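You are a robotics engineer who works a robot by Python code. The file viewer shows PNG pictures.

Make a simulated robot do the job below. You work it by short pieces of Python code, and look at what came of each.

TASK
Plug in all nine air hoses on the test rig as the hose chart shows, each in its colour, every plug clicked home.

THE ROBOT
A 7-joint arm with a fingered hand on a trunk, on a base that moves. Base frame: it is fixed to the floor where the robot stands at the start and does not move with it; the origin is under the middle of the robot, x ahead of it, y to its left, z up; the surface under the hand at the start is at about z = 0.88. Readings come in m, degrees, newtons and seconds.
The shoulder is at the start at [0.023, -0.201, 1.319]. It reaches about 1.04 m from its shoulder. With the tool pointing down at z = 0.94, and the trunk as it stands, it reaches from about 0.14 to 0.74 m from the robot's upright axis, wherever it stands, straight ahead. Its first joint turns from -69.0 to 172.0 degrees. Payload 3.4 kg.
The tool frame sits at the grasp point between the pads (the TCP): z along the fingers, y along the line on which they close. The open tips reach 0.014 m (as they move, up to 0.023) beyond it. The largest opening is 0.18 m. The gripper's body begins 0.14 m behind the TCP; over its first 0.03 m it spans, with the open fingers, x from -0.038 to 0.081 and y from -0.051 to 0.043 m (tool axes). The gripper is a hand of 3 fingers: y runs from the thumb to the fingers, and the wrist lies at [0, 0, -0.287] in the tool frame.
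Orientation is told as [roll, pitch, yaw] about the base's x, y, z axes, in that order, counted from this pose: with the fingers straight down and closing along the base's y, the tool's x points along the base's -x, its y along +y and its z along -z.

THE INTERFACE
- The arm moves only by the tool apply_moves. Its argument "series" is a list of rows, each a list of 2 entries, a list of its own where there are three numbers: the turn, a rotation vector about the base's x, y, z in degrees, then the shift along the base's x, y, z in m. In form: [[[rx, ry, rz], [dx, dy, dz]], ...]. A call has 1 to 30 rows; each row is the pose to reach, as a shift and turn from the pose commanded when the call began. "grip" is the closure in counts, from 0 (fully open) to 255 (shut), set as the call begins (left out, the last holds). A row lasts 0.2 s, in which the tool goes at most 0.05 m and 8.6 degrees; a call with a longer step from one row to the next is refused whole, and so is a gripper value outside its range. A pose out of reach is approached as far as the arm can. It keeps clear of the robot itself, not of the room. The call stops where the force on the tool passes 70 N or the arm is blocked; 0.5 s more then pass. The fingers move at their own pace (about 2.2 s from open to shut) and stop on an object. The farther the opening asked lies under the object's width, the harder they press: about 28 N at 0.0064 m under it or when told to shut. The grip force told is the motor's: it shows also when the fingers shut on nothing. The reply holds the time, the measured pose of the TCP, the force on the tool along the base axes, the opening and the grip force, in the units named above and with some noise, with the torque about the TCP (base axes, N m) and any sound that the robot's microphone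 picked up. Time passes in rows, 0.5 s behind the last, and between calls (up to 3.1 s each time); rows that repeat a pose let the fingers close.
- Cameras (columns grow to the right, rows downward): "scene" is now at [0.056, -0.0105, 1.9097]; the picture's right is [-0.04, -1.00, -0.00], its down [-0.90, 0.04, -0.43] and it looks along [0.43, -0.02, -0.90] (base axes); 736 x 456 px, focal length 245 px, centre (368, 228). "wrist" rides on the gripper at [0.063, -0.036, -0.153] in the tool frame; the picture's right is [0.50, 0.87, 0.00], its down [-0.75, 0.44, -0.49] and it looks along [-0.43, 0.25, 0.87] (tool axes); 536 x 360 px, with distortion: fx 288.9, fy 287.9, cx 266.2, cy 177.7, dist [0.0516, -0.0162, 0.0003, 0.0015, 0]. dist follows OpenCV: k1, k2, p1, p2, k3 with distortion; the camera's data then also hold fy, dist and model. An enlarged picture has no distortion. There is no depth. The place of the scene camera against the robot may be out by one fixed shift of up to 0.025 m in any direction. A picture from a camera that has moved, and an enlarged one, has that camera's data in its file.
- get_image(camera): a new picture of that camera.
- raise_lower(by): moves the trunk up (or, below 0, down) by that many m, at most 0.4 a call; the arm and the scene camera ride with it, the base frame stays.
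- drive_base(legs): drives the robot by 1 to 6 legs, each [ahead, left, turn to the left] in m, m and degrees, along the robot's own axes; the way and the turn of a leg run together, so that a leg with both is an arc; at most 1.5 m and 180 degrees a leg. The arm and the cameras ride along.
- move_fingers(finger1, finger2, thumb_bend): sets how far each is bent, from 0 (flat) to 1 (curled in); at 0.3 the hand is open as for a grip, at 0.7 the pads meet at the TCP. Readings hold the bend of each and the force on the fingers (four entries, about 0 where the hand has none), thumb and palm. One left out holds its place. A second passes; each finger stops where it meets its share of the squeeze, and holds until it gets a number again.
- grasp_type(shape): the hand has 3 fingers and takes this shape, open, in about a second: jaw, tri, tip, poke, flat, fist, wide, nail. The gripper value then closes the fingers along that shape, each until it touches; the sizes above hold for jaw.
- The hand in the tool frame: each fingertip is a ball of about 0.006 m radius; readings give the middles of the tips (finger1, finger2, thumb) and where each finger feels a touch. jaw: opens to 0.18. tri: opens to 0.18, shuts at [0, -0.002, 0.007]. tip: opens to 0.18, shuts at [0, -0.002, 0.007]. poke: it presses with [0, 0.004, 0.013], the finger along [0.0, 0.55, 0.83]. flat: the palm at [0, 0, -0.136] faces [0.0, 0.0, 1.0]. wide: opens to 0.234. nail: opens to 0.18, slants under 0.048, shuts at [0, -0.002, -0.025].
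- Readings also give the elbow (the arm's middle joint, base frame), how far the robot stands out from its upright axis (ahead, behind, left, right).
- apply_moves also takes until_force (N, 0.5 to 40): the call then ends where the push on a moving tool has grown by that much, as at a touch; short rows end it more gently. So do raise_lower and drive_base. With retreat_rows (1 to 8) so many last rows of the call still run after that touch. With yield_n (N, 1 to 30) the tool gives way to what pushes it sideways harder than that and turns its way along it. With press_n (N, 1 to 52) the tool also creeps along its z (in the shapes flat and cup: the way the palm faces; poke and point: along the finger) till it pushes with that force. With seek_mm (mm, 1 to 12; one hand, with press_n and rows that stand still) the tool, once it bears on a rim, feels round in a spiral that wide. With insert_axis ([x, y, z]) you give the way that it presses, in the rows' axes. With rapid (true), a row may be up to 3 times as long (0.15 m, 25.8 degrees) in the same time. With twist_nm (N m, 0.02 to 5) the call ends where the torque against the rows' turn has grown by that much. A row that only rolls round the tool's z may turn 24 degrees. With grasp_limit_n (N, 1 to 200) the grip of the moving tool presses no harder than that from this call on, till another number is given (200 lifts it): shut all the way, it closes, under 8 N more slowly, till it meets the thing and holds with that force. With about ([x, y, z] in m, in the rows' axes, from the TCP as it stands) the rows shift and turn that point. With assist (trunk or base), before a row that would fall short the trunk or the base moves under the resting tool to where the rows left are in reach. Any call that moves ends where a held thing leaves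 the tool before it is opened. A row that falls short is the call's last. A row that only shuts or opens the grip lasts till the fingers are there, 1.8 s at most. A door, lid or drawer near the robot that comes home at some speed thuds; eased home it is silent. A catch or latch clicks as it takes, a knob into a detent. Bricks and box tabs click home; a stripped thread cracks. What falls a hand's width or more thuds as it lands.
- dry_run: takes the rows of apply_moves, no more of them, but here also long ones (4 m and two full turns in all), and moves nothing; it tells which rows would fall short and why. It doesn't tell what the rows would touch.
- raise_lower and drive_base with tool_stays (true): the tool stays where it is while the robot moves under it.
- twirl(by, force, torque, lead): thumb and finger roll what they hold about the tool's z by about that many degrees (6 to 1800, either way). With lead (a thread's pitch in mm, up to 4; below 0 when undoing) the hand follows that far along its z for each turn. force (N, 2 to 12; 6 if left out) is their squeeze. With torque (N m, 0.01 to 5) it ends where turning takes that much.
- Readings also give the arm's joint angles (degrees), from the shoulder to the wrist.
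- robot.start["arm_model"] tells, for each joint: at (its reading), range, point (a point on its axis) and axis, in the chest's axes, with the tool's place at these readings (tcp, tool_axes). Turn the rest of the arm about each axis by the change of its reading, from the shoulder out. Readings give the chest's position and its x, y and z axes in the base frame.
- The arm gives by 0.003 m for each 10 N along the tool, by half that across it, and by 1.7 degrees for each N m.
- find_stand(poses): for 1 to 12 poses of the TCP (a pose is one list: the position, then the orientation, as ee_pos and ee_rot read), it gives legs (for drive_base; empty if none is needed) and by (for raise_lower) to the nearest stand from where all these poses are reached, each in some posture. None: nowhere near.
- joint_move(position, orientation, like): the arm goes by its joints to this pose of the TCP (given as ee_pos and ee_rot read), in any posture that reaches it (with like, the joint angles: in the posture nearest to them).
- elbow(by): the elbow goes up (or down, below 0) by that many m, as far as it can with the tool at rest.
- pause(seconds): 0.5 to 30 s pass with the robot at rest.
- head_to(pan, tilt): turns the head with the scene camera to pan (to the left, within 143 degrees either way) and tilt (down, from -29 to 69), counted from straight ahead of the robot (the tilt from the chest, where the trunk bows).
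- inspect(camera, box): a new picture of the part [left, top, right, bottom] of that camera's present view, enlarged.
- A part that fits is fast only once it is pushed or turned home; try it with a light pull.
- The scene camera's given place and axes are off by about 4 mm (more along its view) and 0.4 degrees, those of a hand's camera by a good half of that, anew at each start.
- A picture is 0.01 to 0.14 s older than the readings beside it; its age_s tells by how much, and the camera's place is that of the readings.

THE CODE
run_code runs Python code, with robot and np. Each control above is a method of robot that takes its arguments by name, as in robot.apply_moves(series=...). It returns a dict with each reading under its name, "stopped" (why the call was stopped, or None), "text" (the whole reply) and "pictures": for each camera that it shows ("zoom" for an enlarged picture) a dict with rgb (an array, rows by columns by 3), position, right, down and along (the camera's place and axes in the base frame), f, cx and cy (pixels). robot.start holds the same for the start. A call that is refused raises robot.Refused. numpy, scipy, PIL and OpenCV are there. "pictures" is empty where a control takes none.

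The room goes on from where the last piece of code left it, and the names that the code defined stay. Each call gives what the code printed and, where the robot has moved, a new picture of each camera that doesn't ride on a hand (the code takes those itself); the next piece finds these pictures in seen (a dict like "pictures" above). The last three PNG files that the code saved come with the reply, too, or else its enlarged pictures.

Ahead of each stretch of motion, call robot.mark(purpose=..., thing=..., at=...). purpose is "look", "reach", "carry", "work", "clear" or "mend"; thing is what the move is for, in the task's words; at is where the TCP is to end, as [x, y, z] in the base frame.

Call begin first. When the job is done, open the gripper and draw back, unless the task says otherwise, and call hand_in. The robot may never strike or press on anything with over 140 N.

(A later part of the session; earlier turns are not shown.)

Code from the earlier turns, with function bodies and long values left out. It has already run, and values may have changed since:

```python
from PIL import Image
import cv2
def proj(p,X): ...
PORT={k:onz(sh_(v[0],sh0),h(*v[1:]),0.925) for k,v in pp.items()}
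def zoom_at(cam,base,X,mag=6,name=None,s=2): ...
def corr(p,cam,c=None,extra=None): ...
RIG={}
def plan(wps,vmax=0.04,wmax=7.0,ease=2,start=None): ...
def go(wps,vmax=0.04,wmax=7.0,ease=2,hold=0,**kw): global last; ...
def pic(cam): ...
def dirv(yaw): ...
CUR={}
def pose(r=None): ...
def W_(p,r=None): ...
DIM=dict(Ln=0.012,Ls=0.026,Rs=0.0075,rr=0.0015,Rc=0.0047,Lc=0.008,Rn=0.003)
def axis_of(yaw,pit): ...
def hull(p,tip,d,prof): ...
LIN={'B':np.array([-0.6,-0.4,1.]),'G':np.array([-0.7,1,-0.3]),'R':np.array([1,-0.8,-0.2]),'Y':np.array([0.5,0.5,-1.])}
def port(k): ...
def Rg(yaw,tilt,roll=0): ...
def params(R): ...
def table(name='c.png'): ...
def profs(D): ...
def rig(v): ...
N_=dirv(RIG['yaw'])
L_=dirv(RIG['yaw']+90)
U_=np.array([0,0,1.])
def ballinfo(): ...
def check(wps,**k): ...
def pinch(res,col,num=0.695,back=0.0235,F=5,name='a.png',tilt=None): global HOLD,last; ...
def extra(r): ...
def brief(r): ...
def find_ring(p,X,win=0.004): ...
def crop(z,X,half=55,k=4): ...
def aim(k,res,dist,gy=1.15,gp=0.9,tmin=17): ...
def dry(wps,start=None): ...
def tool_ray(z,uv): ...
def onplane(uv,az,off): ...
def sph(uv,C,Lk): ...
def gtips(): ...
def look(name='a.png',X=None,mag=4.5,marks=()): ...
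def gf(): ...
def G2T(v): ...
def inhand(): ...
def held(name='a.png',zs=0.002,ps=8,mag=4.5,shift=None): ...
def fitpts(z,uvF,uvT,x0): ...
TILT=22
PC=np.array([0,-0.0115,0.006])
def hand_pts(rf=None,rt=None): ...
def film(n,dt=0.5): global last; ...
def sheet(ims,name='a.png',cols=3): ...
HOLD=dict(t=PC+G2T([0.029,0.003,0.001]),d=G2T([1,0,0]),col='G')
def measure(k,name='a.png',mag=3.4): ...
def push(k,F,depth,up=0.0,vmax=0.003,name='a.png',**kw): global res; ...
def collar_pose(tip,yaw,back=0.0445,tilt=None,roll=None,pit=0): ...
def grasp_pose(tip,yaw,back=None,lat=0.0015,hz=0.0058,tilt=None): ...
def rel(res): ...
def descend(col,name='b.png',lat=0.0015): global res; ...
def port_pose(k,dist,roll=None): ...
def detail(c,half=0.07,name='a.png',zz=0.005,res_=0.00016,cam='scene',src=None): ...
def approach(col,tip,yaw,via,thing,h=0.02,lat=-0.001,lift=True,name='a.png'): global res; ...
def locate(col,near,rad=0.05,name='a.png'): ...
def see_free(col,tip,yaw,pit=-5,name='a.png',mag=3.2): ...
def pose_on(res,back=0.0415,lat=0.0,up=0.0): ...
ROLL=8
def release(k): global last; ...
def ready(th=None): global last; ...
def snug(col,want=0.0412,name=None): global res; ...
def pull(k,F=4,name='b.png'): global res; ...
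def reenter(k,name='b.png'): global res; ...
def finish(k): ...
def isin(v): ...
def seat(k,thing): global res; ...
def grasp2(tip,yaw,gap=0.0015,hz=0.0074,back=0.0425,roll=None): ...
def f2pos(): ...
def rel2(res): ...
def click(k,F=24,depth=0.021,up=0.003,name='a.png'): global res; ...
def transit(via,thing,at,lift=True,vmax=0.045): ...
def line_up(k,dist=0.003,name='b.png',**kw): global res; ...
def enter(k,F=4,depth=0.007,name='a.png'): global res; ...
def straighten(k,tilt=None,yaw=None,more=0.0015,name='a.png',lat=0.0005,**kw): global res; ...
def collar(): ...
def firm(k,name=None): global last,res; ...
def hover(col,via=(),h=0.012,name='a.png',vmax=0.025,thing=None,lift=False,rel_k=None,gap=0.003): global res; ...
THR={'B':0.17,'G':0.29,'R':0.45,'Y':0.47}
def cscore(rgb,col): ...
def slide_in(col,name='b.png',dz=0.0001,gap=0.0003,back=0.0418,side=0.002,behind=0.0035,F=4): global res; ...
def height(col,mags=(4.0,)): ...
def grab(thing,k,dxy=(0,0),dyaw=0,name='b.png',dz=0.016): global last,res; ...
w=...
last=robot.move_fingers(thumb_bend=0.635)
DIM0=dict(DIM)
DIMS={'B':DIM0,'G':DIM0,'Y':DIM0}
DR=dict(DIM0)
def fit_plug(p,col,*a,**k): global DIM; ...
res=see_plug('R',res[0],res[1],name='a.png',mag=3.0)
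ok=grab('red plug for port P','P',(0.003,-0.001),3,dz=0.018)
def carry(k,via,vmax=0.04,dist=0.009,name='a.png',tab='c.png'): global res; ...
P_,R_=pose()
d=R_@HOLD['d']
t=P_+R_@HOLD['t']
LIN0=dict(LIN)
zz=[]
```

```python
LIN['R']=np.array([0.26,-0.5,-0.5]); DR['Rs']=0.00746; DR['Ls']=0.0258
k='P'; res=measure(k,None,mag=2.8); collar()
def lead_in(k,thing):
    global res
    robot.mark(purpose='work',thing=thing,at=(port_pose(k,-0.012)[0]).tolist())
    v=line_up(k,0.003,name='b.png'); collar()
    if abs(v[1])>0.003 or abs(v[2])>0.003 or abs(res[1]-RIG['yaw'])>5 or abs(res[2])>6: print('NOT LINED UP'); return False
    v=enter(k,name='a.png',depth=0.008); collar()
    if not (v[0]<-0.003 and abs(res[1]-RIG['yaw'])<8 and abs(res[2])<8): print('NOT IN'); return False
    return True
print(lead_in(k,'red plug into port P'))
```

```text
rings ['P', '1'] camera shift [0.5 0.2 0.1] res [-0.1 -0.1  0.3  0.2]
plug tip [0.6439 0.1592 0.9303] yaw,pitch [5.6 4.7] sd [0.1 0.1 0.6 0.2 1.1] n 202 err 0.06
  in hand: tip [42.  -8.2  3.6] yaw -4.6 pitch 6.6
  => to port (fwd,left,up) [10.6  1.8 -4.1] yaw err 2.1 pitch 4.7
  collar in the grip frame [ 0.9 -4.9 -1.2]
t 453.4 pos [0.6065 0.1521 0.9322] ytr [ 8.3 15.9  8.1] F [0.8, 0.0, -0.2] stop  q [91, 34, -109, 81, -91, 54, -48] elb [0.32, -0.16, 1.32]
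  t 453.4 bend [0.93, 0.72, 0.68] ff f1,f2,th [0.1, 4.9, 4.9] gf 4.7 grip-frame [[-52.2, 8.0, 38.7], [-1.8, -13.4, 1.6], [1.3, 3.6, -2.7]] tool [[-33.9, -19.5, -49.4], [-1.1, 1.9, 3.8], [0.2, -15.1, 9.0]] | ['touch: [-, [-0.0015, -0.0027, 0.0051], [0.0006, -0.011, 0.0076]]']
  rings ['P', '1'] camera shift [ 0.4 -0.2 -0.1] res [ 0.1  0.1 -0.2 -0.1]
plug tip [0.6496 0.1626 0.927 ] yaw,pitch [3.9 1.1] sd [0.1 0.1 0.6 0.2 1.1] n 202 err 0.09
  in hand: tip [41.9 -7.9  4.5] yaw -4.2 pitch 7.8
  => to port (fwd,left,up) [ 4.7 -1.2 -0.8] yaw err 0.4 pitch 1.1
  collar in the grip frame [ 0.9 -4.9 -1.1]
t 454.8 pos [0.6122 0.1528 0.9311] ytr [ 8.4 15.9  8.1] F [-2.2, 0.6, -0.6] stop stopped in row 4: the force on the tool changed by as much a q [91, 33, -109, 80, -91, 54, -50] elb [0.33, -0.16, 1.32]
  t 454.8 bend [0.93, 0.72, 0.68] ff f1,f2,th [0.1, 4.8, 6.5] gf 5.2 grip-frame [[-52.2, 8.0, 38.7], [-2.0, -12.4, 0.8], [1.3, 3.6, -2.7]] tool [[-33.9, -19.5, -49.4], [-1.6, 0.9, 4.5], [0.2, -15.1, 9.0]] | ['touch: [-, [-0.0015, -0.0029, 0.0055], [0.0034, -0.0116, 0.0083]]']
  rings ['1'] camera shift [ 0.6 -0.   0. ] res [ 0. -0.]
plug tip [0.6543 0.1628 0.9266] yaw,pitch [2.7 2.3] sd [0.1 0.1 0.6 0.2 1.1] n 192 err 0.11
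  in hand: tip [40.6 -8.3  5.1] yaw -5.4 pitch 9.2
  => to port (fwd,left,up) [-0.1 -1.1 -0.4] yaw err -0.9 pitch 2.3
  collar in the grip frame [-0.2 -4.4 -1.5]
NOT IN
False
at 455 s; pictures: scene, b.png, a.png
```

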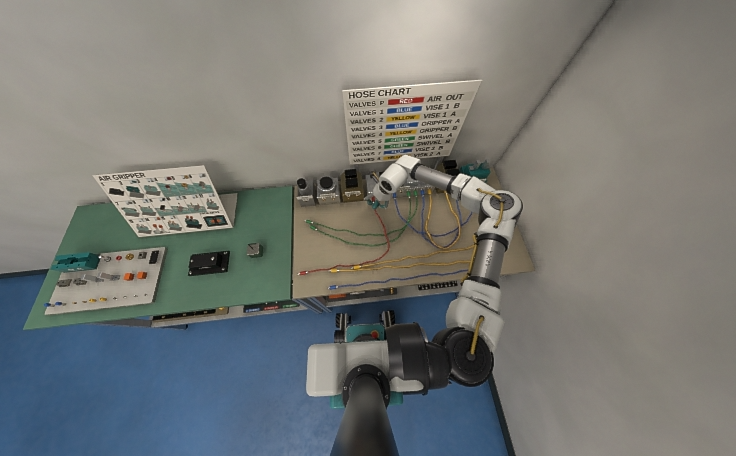

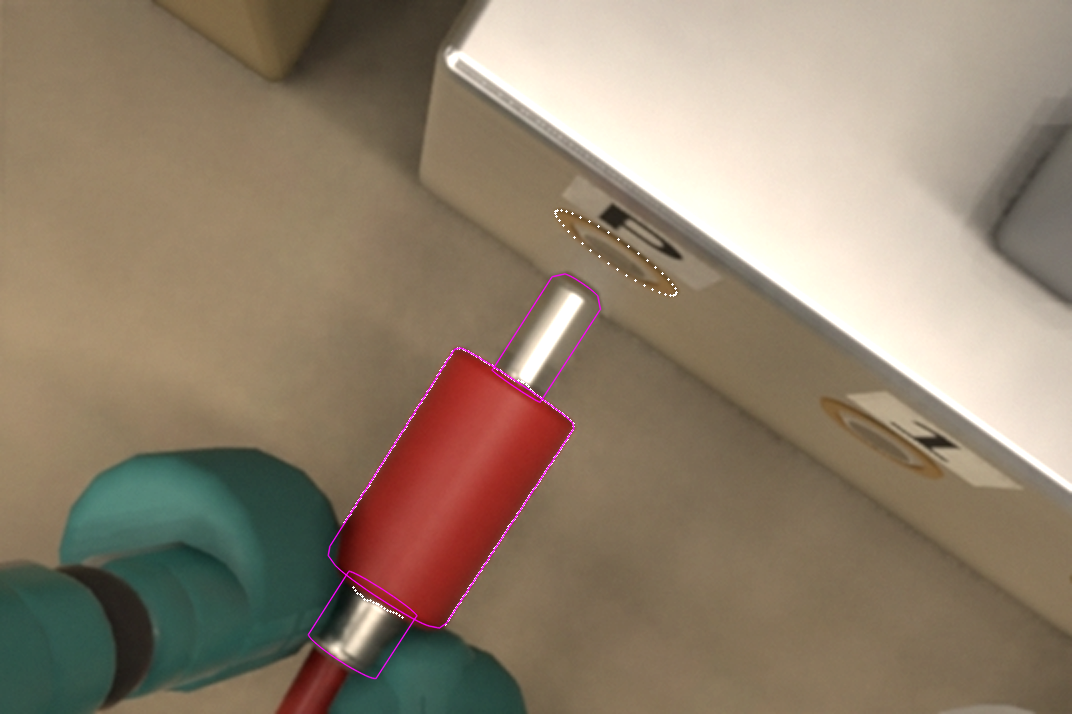

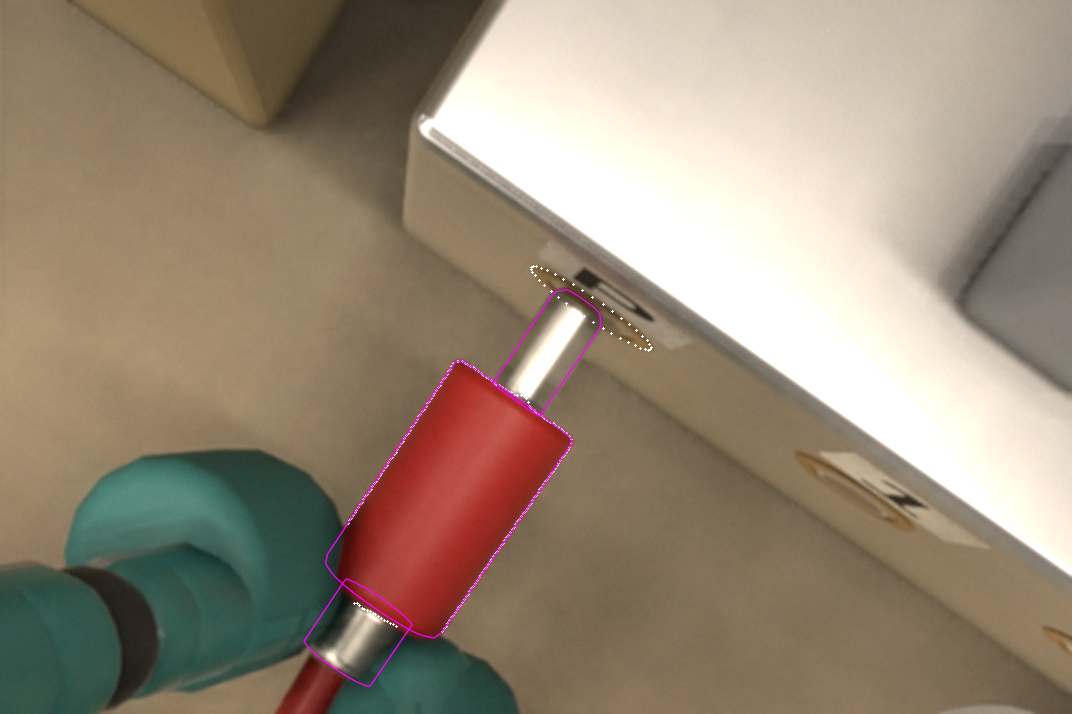

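```python
def reenter(k,name='a.png',extra=(0,0)):
    global res
    P_,R_=pose(); a=tuple(params(R_)); v=rig(port(k)-res[0]); c=P_+L_*(v[1]+extra[0])+U_*(v[2]+extra[1])
    r=go([(P_-N_*0.0025+(c-P_)*0.7,a),(c-N_*0.0015,a),(c+N_*(v[0]+0.008)+U_*0.0005,a)],vmax=0.002,ease=0,until_force=5); gf(); res=measure(k,name,mag=2.8); collar(); return rig(port(k)-res[0])
robot.mark(purpose='mend',thing='red plug into port P',at=(port_pose(k,-0.005)[0]).tolist())
v=reenter(k,extra=(-0.0006,-0.0006))
```

```text
t 456.7 pos [0.6142 0.1494 0.9288] ytr [ 8.5 15.8  8.1] F [-0.6, 0.0, -0.7] stop stopped in row 7: the force on the tool changed by as much a q [90, 33, -108, 79, -91, 54, -50] elb [0.32, -0.16, 1.32]
  t 456.7 bend [0.93, 0.71, 0.68] ff f1,f2,th [0.0, 5.2, 6.6] gf 5.6 grip-frame [[-52.2, 8.0, 38.7], [-3.2, -12.7, -0.0], [1.3, 3.6, -2.7]] tool [[-33.9, -19.5, -49.4], [-3.0, 1.2, 4.8], [0.2, -15.1, 9.0]] | ['touch: [-, [-0.0023, -0.003, 0.005], [0.0016, -0.0125, 0.0071]]']
  rings ['1'] camera shift [-0.4  1.  -0. ] res [-0.1 -0. ]
plug tip [0.6548 0.1575 0.9252] yaw,pitch [-1.5  3.8] sd [0.1 0.1 0.6 0.2 1.2] n 180 err 0.11
  in hand: tip [ 39.5 -11.    6.4] yaw -9.5 pitch 11.3
  => to port (fwd,left,up) [-0.1  4.2  1. ] yaw err -5.1 pitch 3.8
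  collar in the grip frame [-0.6 -4.2 -1.7]
at 457 s; pictures: scene, a.png
```

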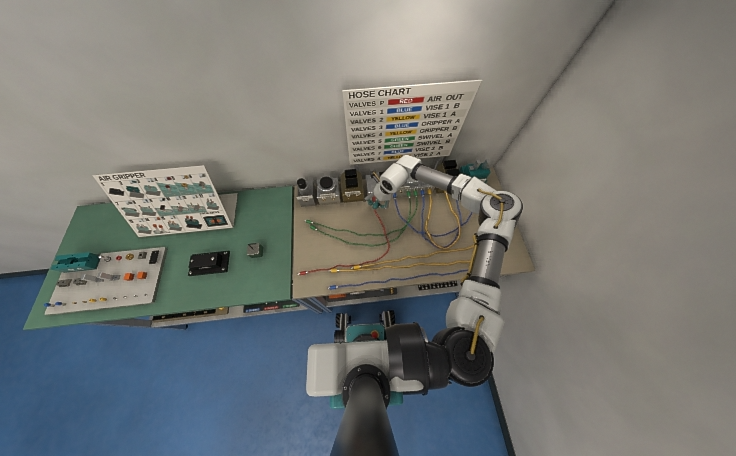

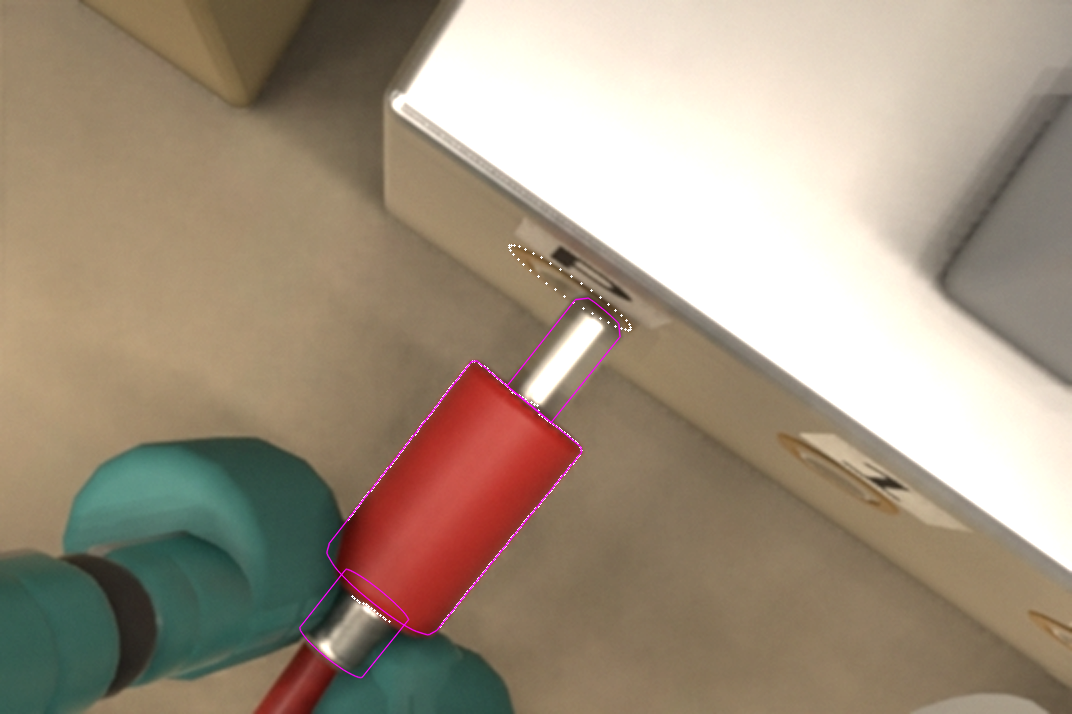

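```python
def line_up(k,dist=0.0025,name='b.png',run=0.004,pre=(),**kw):
    "turn onto the port's axis, ending with a straight run so that the joints' play is taken up forwards"
    global res
    Pp,ap=port_pose(k,dist); rows,_=plan(list(pre)+[(Pp-N_*run,ap)],vmax=0.005,wmax=3,ease=0)
    e=rows[-1]; rows+=[[e[0],(np.array(e[1])+N_*run*f).round(5).tolist()] for f in (0.55,1.0)]
    global last
    last=robot.apply_moves(series=rows,**kw); brief(last); extra(last); gf()
    res=measure(k,name,mag=2.8); return rig(port(k)-res[0])
P_,R_=pose(); v=line_up(k,0.0025,pre=[(P_-N_*0.003,tuple(params(R_)))]); collar()
```

```text
t 458.2 pos [0.6118 0.1506 0.9332] ytr [12.4 12.2  8. ] F [-0.4, 0.7, 0.2] stop  q [90, 32, -107, 75, -86, 58, -59] elb [0.33, -0.15, 1.32]
  t 458.2 bend [0.93, 0.71, 0.68] ff f1,f2,th [0.0, 5.1, 5.7] gf 5.7 grip-frame [[-52.2, 8.0, 38.7], [-3.2, -12.7, -0.0], [1.3, 3.6, -2.7]] tool [[-33.9, -19.5, -49.4], [-3.0, 1.2, 4.8], [0.2, -15.1, 9.0]] | ['touch: [-, [-0.0022, -0.0027, 0.0051], [0.0012, -0.0118, 0.0067]]']
plug tip [0.6516 0.161  0.9274] yaw,pitch [1.8 0.8] sd [0.1 0.1 0.7 0.2 1.2] n 182 err 0.11
  in hand: tip [ 39.5 -11.8   6.9] yaw -10.6 pitch 11.9
  => to port (fwd,left,up) [ 2.8  0.6 -1.2] yaw err -1.7 pitch 0.8
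  collar in the grip frame [-0.4 -4.3 -1.7]
at 458 s; pictures: scene, b.png
```

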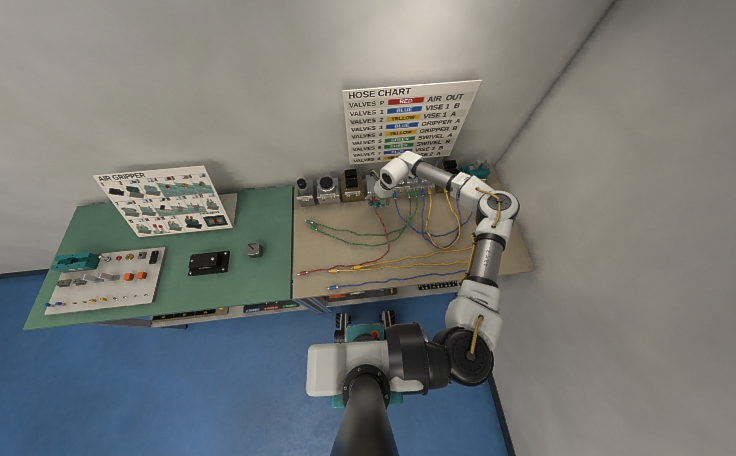

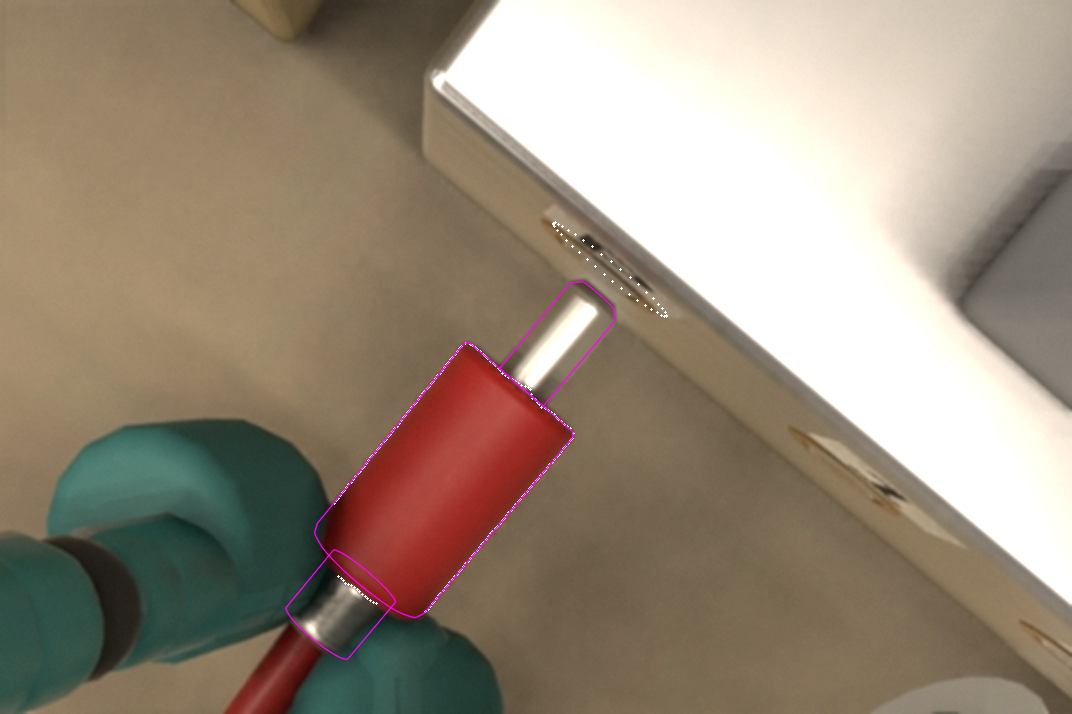

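```python
res=(res[0]-L_*0.001,res[1],res[2]); CUR['shift']=CUR['shift']-L_*0.001
v=enter(k,F=5,name='a.png',depth=0.007); collar()
```

```text
t 459.5 pos [0.6128 0.1527 0.9311] ytr [12.6 12.   8. ] F [-4.0, -0.1, -0.3] stop stopped in row 4: the force on the tool changed by as much a q [89, 32, -107, 74, -85, 58, -60] elb [0.33, -0.15, 1.32]
  t 459.5 bend [0.93, 0.71, 0.68] ff f1,f2,th [0.1, 4.5, 3.8] gf 3.7 grip-frame [[-52.2, 8.0, 38.7], [-1.0, -16.6, -0.2], [0.8, 1.0, -1.7]] tool [[-33.9, -19.5, -49.4], [-1.0, 5.1, 5.8], [0.1, -12.5, 7.9]] | ['touch: [-, [-0.0003, 0.0001, 0.0065], [0.0013, -0.0092, 0.0075]]']
plug tip [0.6526 0.1614 0.9251] yaw,pitch [4.7 0.4] sd [0.1 0.1 0.6 0.2 1.2] n 182 err 0.19
  in hand: tip [ 39.3 -12.6   6.9] yaw -7.9 pitch 11.4
  => to port (fwd,left,up) [1.8 0.2 1.1] yaw err 1.2 pitch 0.4
  collar in the grip frame [-1.  -6.9 -1.3]
at 460 s; pictures: scene, a.png
```

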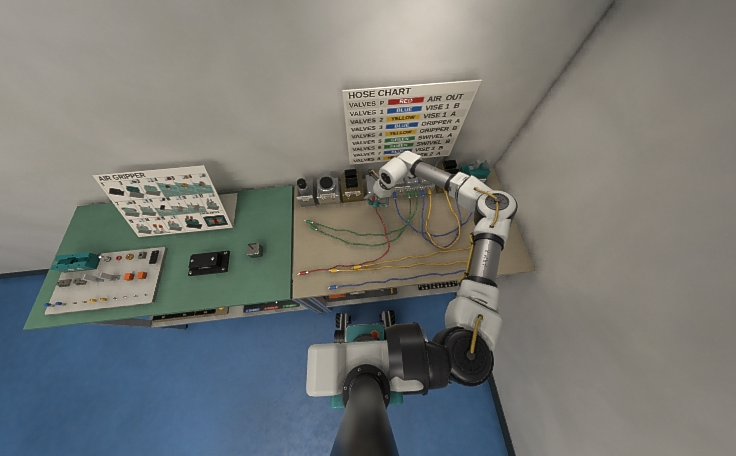

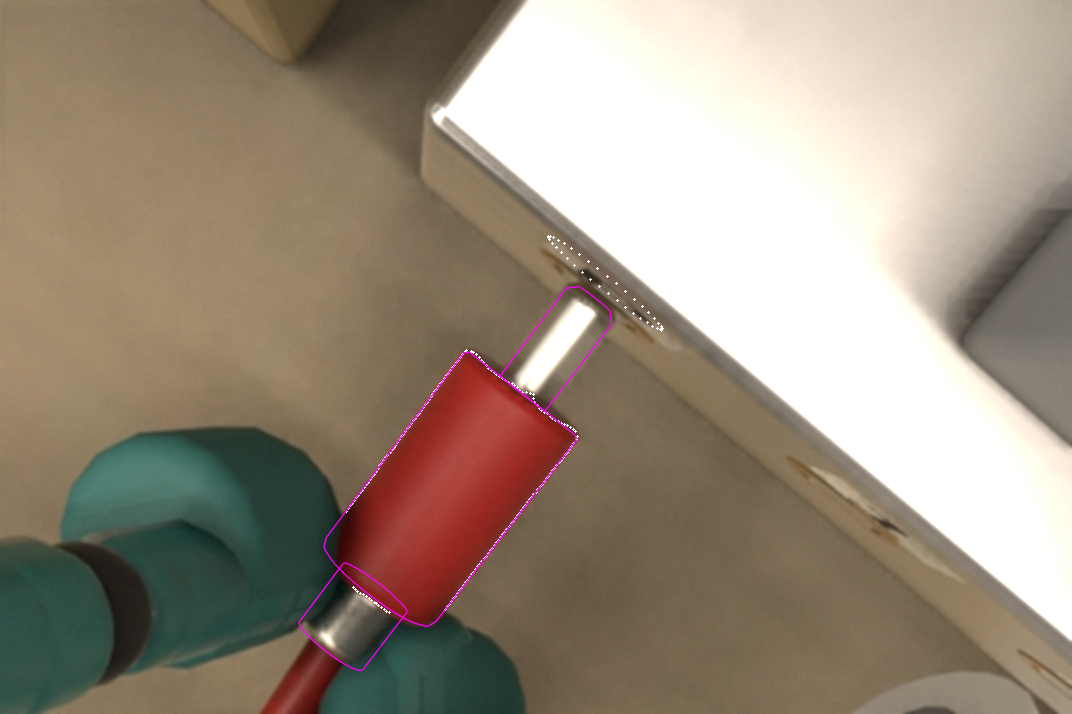

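```python
sc=corr(pic('scene'),'scene'); z=corr(zoom_at('scene',sc,port('P')-N_*0.01,6),'scene'); u,v=proj(z,port('P')-N_*0.008)[0].astype(int)
Image.fromarray(cv2.resize(z['rgb'][v-45:v+45,u-60:u+75],None,fx=8,fy=8,interpolation=cv2.INTER_CUBIC)).save('b.png')
P_,R_=pose(); d=R_@HOLD['d']; t=P_+R_@HOLD['t']
z=W_(zoom_at('wrist',W_(w),t-0.017*d,4.6))
for dn,rs,ls in (('7.5',0.0075,0.026),('7.46',0.00746,0.0258)):
    D=dict(DIM0); D['Rs']=rs; D['Ls']=ls; DIMS['R']=D; print(dn,end=' ')
    tt,y,pt=fit_plug(z,'R',t,res[1],res[2],zs=0.004,back=0.028); print('      collar',(Rg(0,TILT,0)@(R_.T@(tt-0.0415*axis_of(y,pt)-P_)-PC)*1e3).round(1))
DIMS['R']=DR
Image.fromarray(np.clip(cv2.resize(z['rgb'],None,fx=2,fy=2,interpolation=cv2.INTER_CUBIC)*1.4,0,255).astype(np.uint8)).save('a.png')
print(port('P'),port('3'),port('1'),PORT['P'])
```

```text
7.5 plug tip [0.6533 0.1615 0.9261] yaw,pitch [5.  3.4] sd [0.1 0.1 0.6 0.2 1.2] n 177 err 0.18
      collar [-0.5 -7.3 -2.3]
7.46 plug tip [0.6533 0.1616 0.9273] yaw,pitch [5.1 4. ] sd [0.1 0.1 0.6 0.2 1.2] n 177 err 0.15
      collar [-0.5 -7.2 -1.6]
[0.65436051 0.16168995 0.9262    ] [0.66058239 0.05960437 0.9262    ] [0.65643249 0.12769397 0.9262    ] [0.65436051 0.16168995 0.9246639 ]
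at 460 s; pictures: b.png, a.png
```

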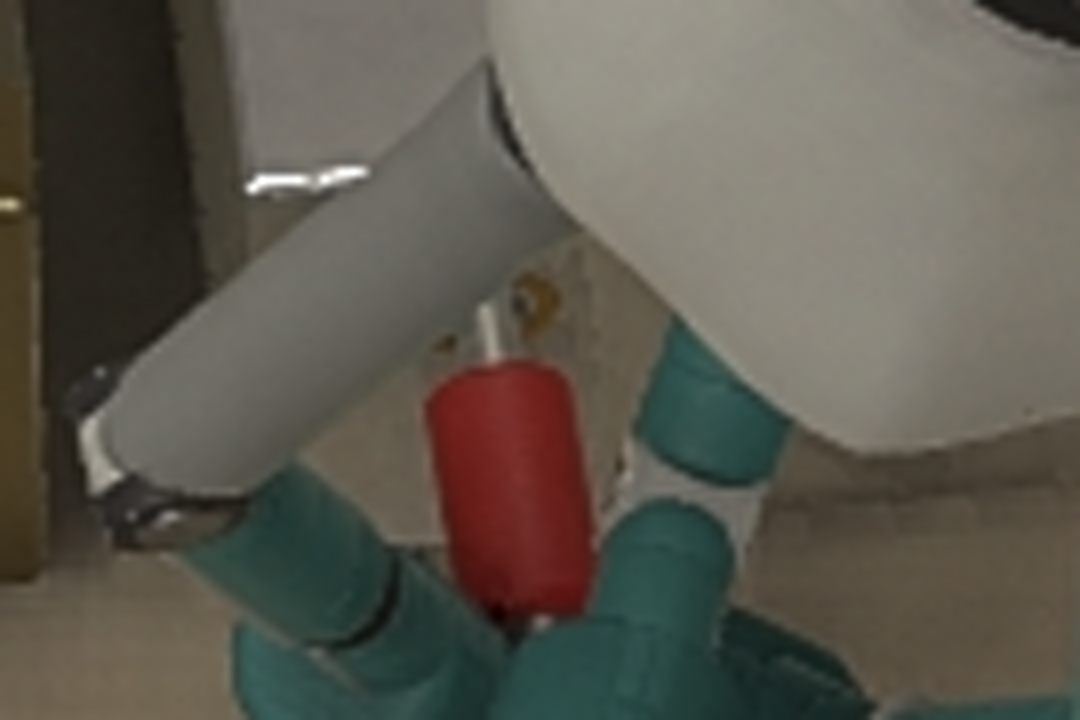

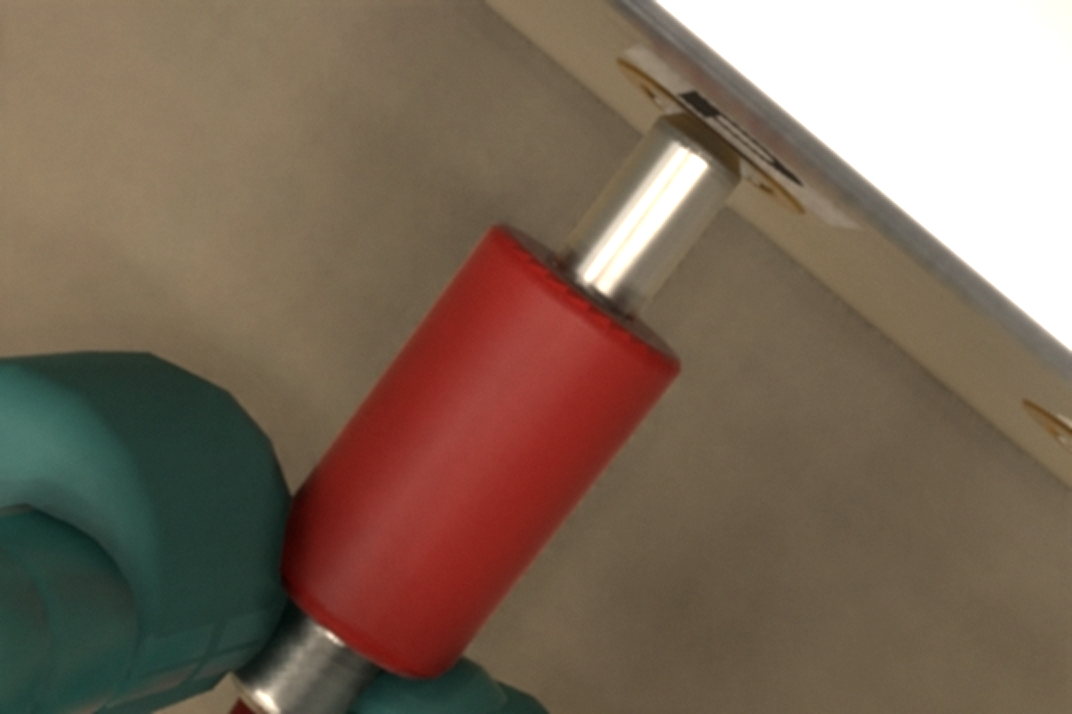

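```python
for th in (0.28,0.34,0.4):
    THR['R']=th; print(th,end=' ')
    tt,y,pt=fit_plug(z,'R',t+U_*0.004,res[1],6,zs=0.004,back=0.028,name='a.png' if th==0.28 else None); print('      collar',(Rg(0,TILT,0)@(R_.T@(tt-0.0415*axis_of(y,pt)-P_)-PC)*1e3).round(1))
zs=corr(zoom_at('scene',sc,port('P')-N_*0.01,6),'scene'); u,v=proj(zs,port('P')-N_*0.008)[0].astype(int); u0,v0=u-60,v-45; K=8
sub=dict(zs); sub['rgb']=cv2.resize(zs['rgb'][v0:v0+90,u0:u0+135],None,fx=K,fy=K,interpolation=cv2.INTER_CUBIC); sub['f']=zs['f']*K; sub['cx']=(zs['cx']-u0+.5)*K-.5; sub['cy']=(zs['cy']-v0+.5)*K-.5
im=np.clip(sub['rgb']*1.5,0,255).astype(np.uint8); th_=np.linspace(0,6.28,40)
for q in proj(sub,port('P')+0.0075*(np.outer(np.cos(th_),L_)+np.outer(np.sin(th_),U_))): cv2.circle(im,tuple(q.astype(int)),1,(255,255,255),-1)
for pr in profs(DR): cv2.polylines(im,[hull(sub,port('P'),axis_of(5,6),pr).round().astype(np.int32)],True,(255,0,255),1,cv2.LINE_AA)
Image.fromarray(im).save('b.png')
```

```text
0.28 plug tip [0.6533 0.1616 0.927 ] yaw,pitch [5.  3.3] sd [0.1 0.1 0.5 0.1 1. ] n 184 err 0.18
      collar [-0.6 -7.1 -1.4]
0.34 plug tip [0.6534 0.1616 0.9274] yaw,pitch [5.1 4.3] sd [0.1 0.1 0.5 0.1 1.1] n 178 err 0.14
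      collar [-0.5 -7.2 -1.7]
0.4 plug tip [0.6533 0.1616 0.9273] yaw,pitch [5.1 4.2] sd [0.1 0.1 0.5 0.1 1. ] n 178 err 0.15
      collar [-0.5 -7.2 -1.7]
at 460 s; pictures: a.png, b.png
```

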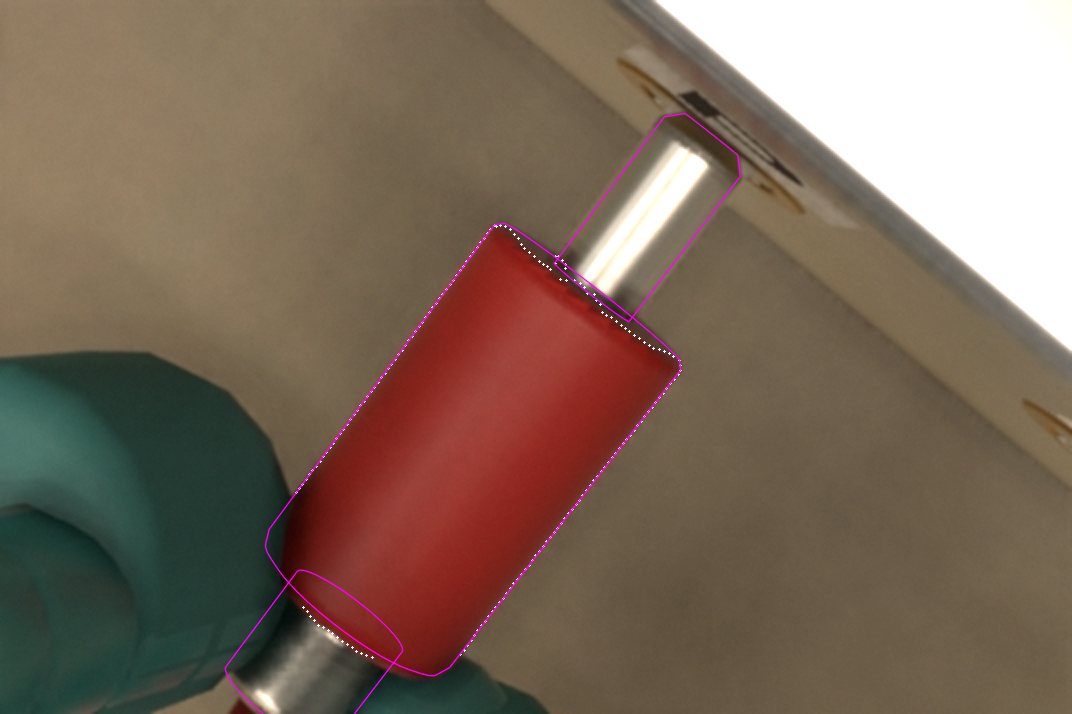

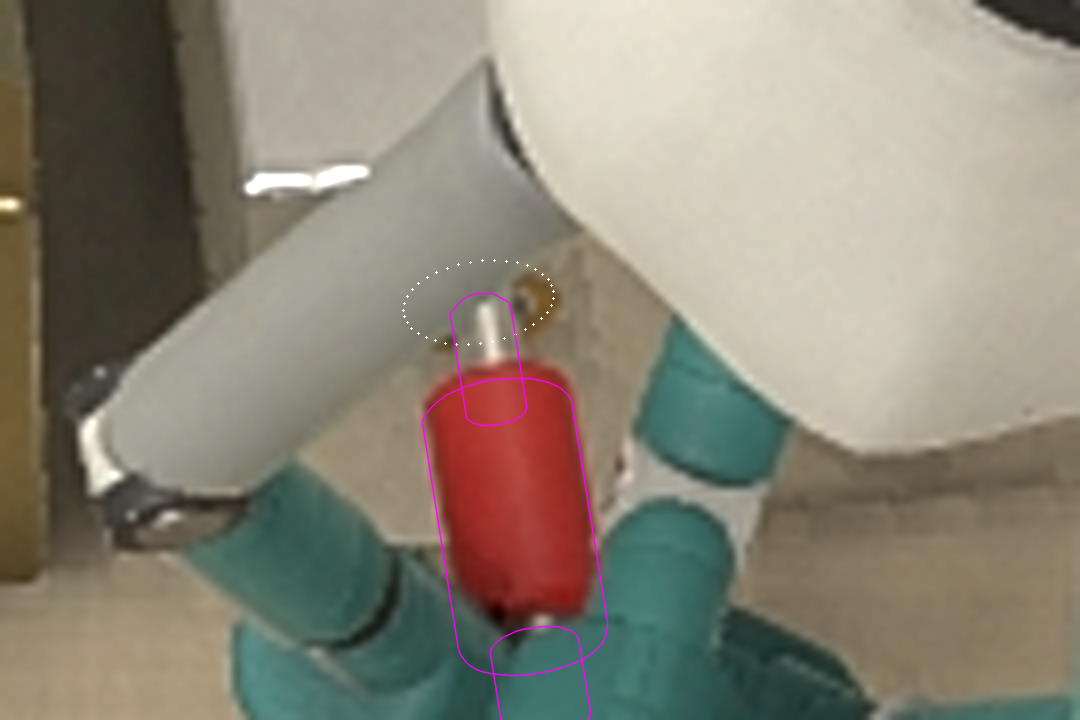

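```python
THR['R']=0.36; DR['Rs']=0.00740; DR['Ls']=0.0257
def scene_check(k,name='b.png'):
    sc=corr(pic('scene'),'scene'); zs=corr(zoom_at('scene',sc,port(k)-N_*0.01,6),'scene'); u,v=proj(zs,port(k)-N_*0.008)[0].astype(int); u0,v0=max(u-60,0),max(v-45,0); K=8
    sub=dict(zs); sub['rgb']=cv2.resize(zs['rgb'][v0:v0+90,u0:u0+135],None,fx=K,fy=K,interpolation=cv2.INTER_CUBIC); sub['f']=zs['f']*K; sub['cx']=(zs['cx']-u0+.5)*K-.5; sub['cy']=(zs['cy']-v0+.5)*K-.5
    im=np.clip(sub['rgb']*1.5,0,255).astype(np.uint8); th_=np.linspace(0,6.28,40)
    for q in proj(sub,port(k)+0.0075*(np.outer(np.cos(th_),L_)+np.outer(np.sin(th_),U_))): cv2.circle(im,tuple(q.astype(int)),1,(255,255,255),-1)
    for pr in profs(DIM): cv2.polylines(im,[hull(sub,res[0],axis_of(res[1],res[2]),pr).round().astype(np.int32)],True,(255,0,255),1,cv2.LINE_AA)
    Image.fromarray(im).save(name)
P_,R_=pose(); dz=-0.0033
rows=[[[0,0,0],(-N_*a_+U_*dz*b_-L_*0.0012*b_).round(5).tolist()] for a_,b_ in ((0.003,0),(0.0055,0.6),(0.0055,1),(0.004,1),(0.0025,1))]
last=robot.apply_moves(series=rows); brief(last); gf(); CUR['shift']=N_*0.0012
res=measure(k,'a.png',mag=3.6); collar(); scene_check(k)
```

```text
t 461.0 pos [0.6107 0.1491 0.9273] ytr [12.5 12.1  8. ] F [0.5, -0.4, 0.3] stop  q [89, 32, -107, 75, -86, 58, -59] elb [0.33, -0.15, 1.31]
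  t 461.0 bend [0.93, 0.73, 0.68] ff f1,f2,th [0.1, 4.7, 4.9] gf 5.1 grip-frame [[-52.2, 8.0, 38.7], [2.8, -11.8, 4.9], [1.6, 3.6, -2.6]] tool [[-33.9, -19.5, -49.4], [4.4, 0.3, 2.5], [0.5, -15.1, 9.0]] | ['touch: [-, [0.003, -0.0029, 0.005], [0.002, -0.0114, 0.0075]]']
plug tip [0.6506 0.1763 0.9252] yaw,pitch [26.7  0.7] sd [0.1 0.1 0.4 0.1 0.8] n 228 err 0.17
  in hand: tip [41.5  6.1  8.5] yaw 14.3 pitch 8.3
  => to port (fwd,left,up) [  2.9 -14.8   1. ] yaw err 23.1 pitch 0.7
  collar in the grip frame [ 1.7 -4.   2.5]
at 461 s; pictures: scene, a.png, b.png
```

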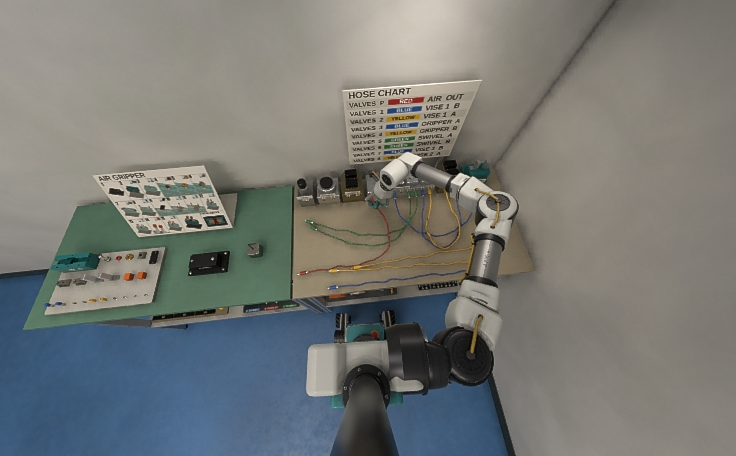

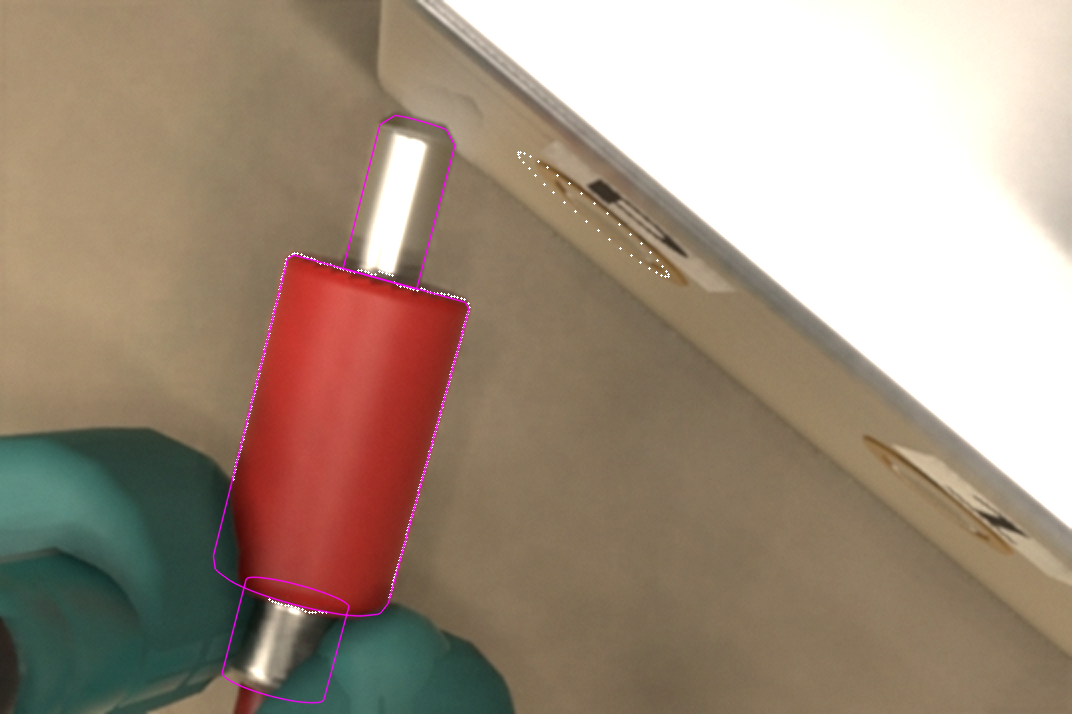

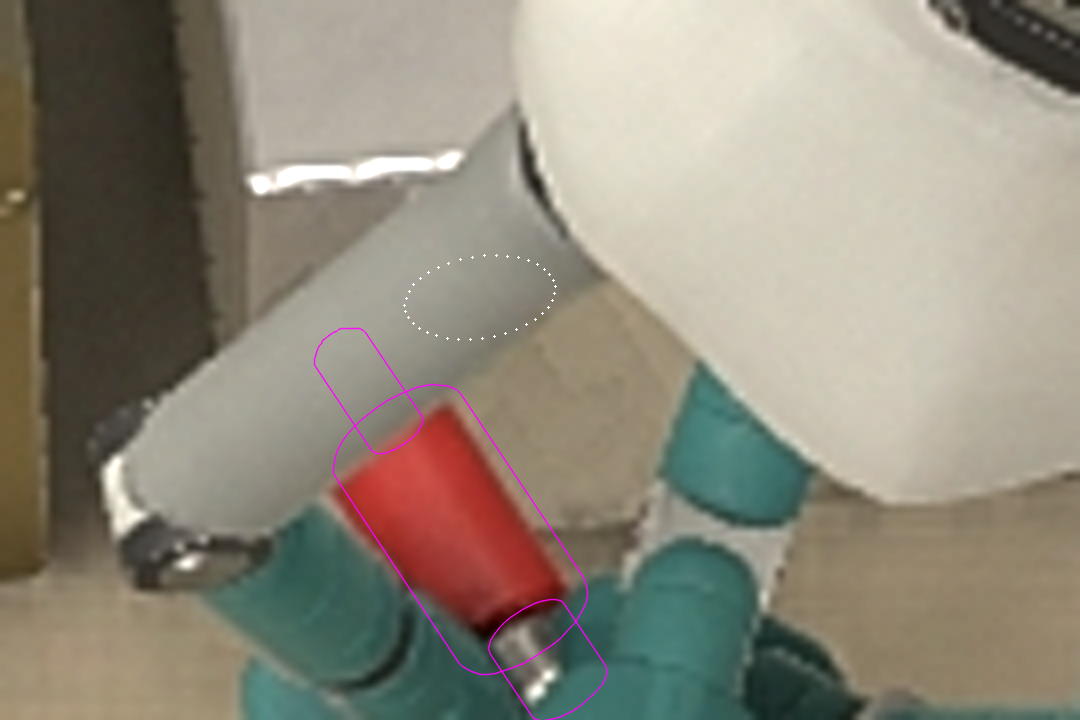

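```python
CUR['shift']=N_*0.0012+L_*(-0.0015)
Pp,ap=port_pose(k,0.003); print(Pp,ap)
P_,R_=pose()
if check([(Pp-N_*0.004,ap),(Pp,ap)],vmax=0.005,wmax=3):
    v=line_up(k,0.003,name='a.png'); collar(); scene_check(k)
```

```text
[0.6038534  0.15327803 0.92837527] (np.float64(-10.726016141320843), 12.0, 8)
11 rows; face room 9 mm; every row is in reach
t 463.4 pos [0.6054 0.1542 0.9292] ytr [-10.5  11.9   7.9] F [-0.9, 0.4, -0.4] stop  q [92, 30, -109, 79, -92, 59, -28] elb [0.33, -0.14, 1.32]
  t 463.4 bend [0.93, 0.74, 0.68] ff f1,f2,th [0.0, 4.6, 4.8] gf 5.1 grip-frame [[-52.2, 8.0, 38.7], [5.3, -11.5, 6.8], [1.6, 3.6, -2.6]] tool [[-33.9, -19.5, -49.4], [7.4, 0.0, 1.7], [0.5, -15.1, 9.0]] | ['touch: [-, [0.0049, -0.0043, 0.0047], [0.0024, -0.0131, 0.0066]]']
plug tip [0.6528 0.1733 0.9289] yaw,pitch [17.8  1.4] sd [0.1 0.1 0.5 0.2 0.9] n 228 err 0.13
  in hand: tip [39.4 16.8  8.7] yaw 28.5 pitch 6.5
  => to port (fwd,left,up) [  0.8 -11.7  -2.7] yaw err 14.3 pitch 1.4
  collar in the grip frame [ 3.2 -2.8  4. ]
at 463 s; pictures: scene, a.png, b.png
```

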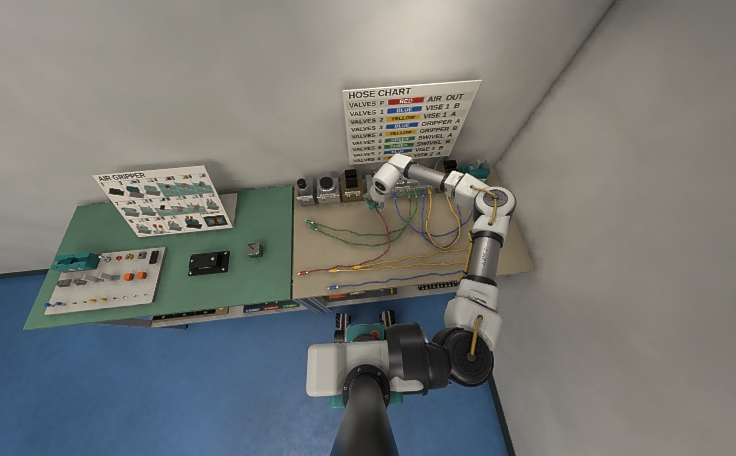

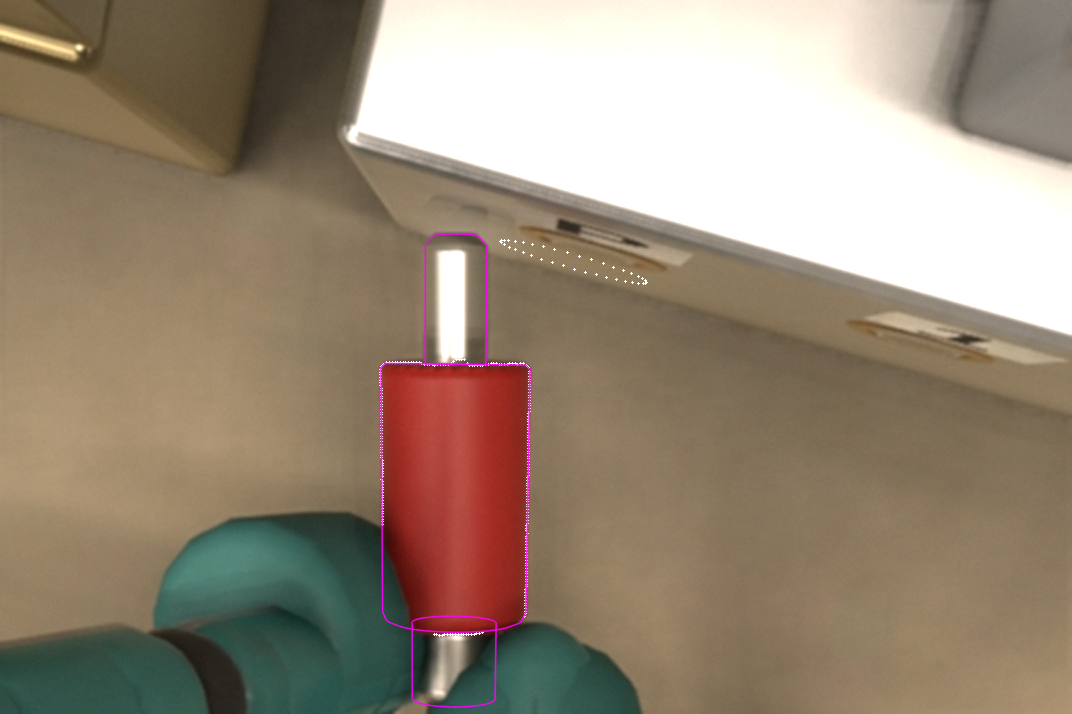

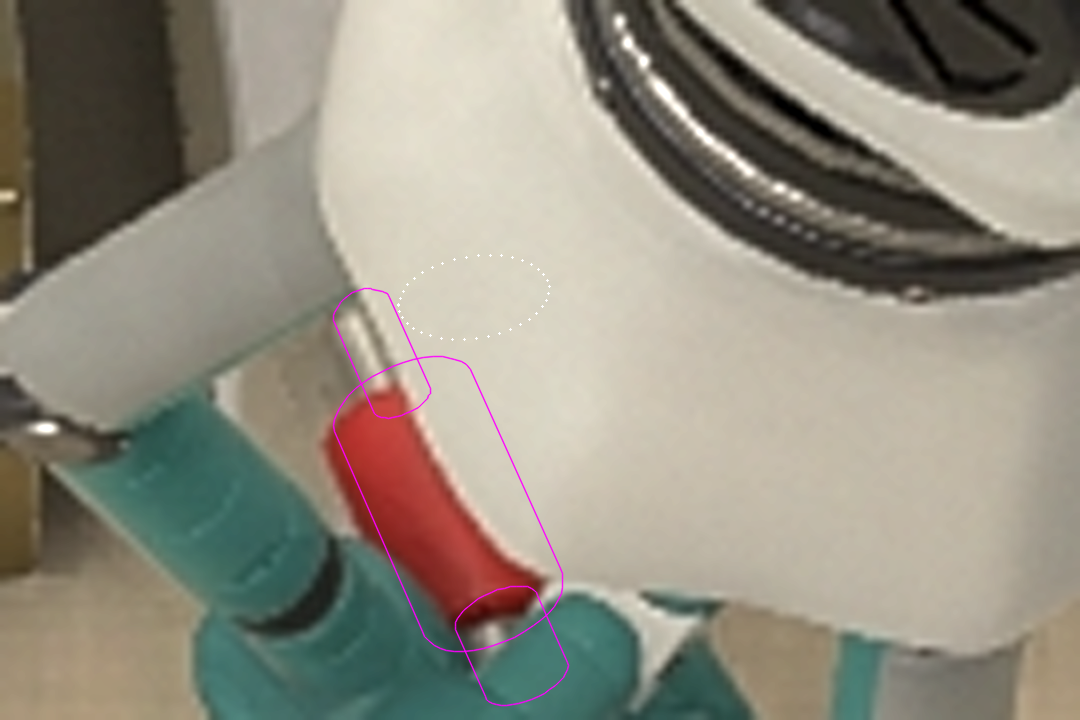

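```python
P_,R_=pose(); a0=params(R_)
wps=[(P_+[-0.01,0.008,0.001],(12,15,8)),(np.array([0.588,0.222,0.932]),(48,19,8))]
if check(wps,vmax=0.015,wmax=7):
    robot.mark(purpose='mend',thing='red hose for port P',at=wps[-1][0].tolist())
    r=go(wps,vmax=0.015,wmax=7,ease=1); gf()
    g=gtips(); yw=np.degrees(np.arctan2(g[1][0]-g[2][0],g[2][1]-g[1][1])); print(yw)
    HOLD['d']=G2T(axis_of(yw,6)); HOLD['t']=PC+G2T(np.array([0.0005,-0.0045,0])+0.0415*axis_of(yw,6)); res=held('a.png',mag=3.0); collar(); table('c.png')
```

```text
11 rows; face room 21 mm; every row is in reach
t 466.0 pos [0.5884 0.2223 0.9315] ytr [48.1 19.4  7.9] F [-0.3, -0.6, -0.1] stop  q [85, 30, -103, 76, -81, 55, -95] elb [0.33, -0.14, 1.29]
  t 466.0 bend [0.93, 0.74, 0.68] ff f1,f2,th [0.0, 4.2, 4.7] gf 4.5 grip-frame [[-52.2, 8.0, 38.7], [5.0, -10.4, 6.8], [1.6, 3.6, -2.6]] tool [[-33.9, -19.5, -49.4], [7.2, -1.1, 1.6], [0.5, -15.1, 9.0]] | ['touch: [-, [0.0048, -0.0044, 0.0048], [0.0018, -0.0123, 0.0067]]']
13.65041913475699
plug tip [0.599  0.271  0.9352] yaw,pitch [70.8  5.9] sd [0.1 0.1 0.5 0.2 1.1] n 240 err 0.09
  in hand: tip [41.  13.4  7.9] yaw 23.3 pitch 5.2
  collar in the grip frame [ 3.1 -3.   4.1]
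at 466 s; pictures: scene, a.png, c.png
```

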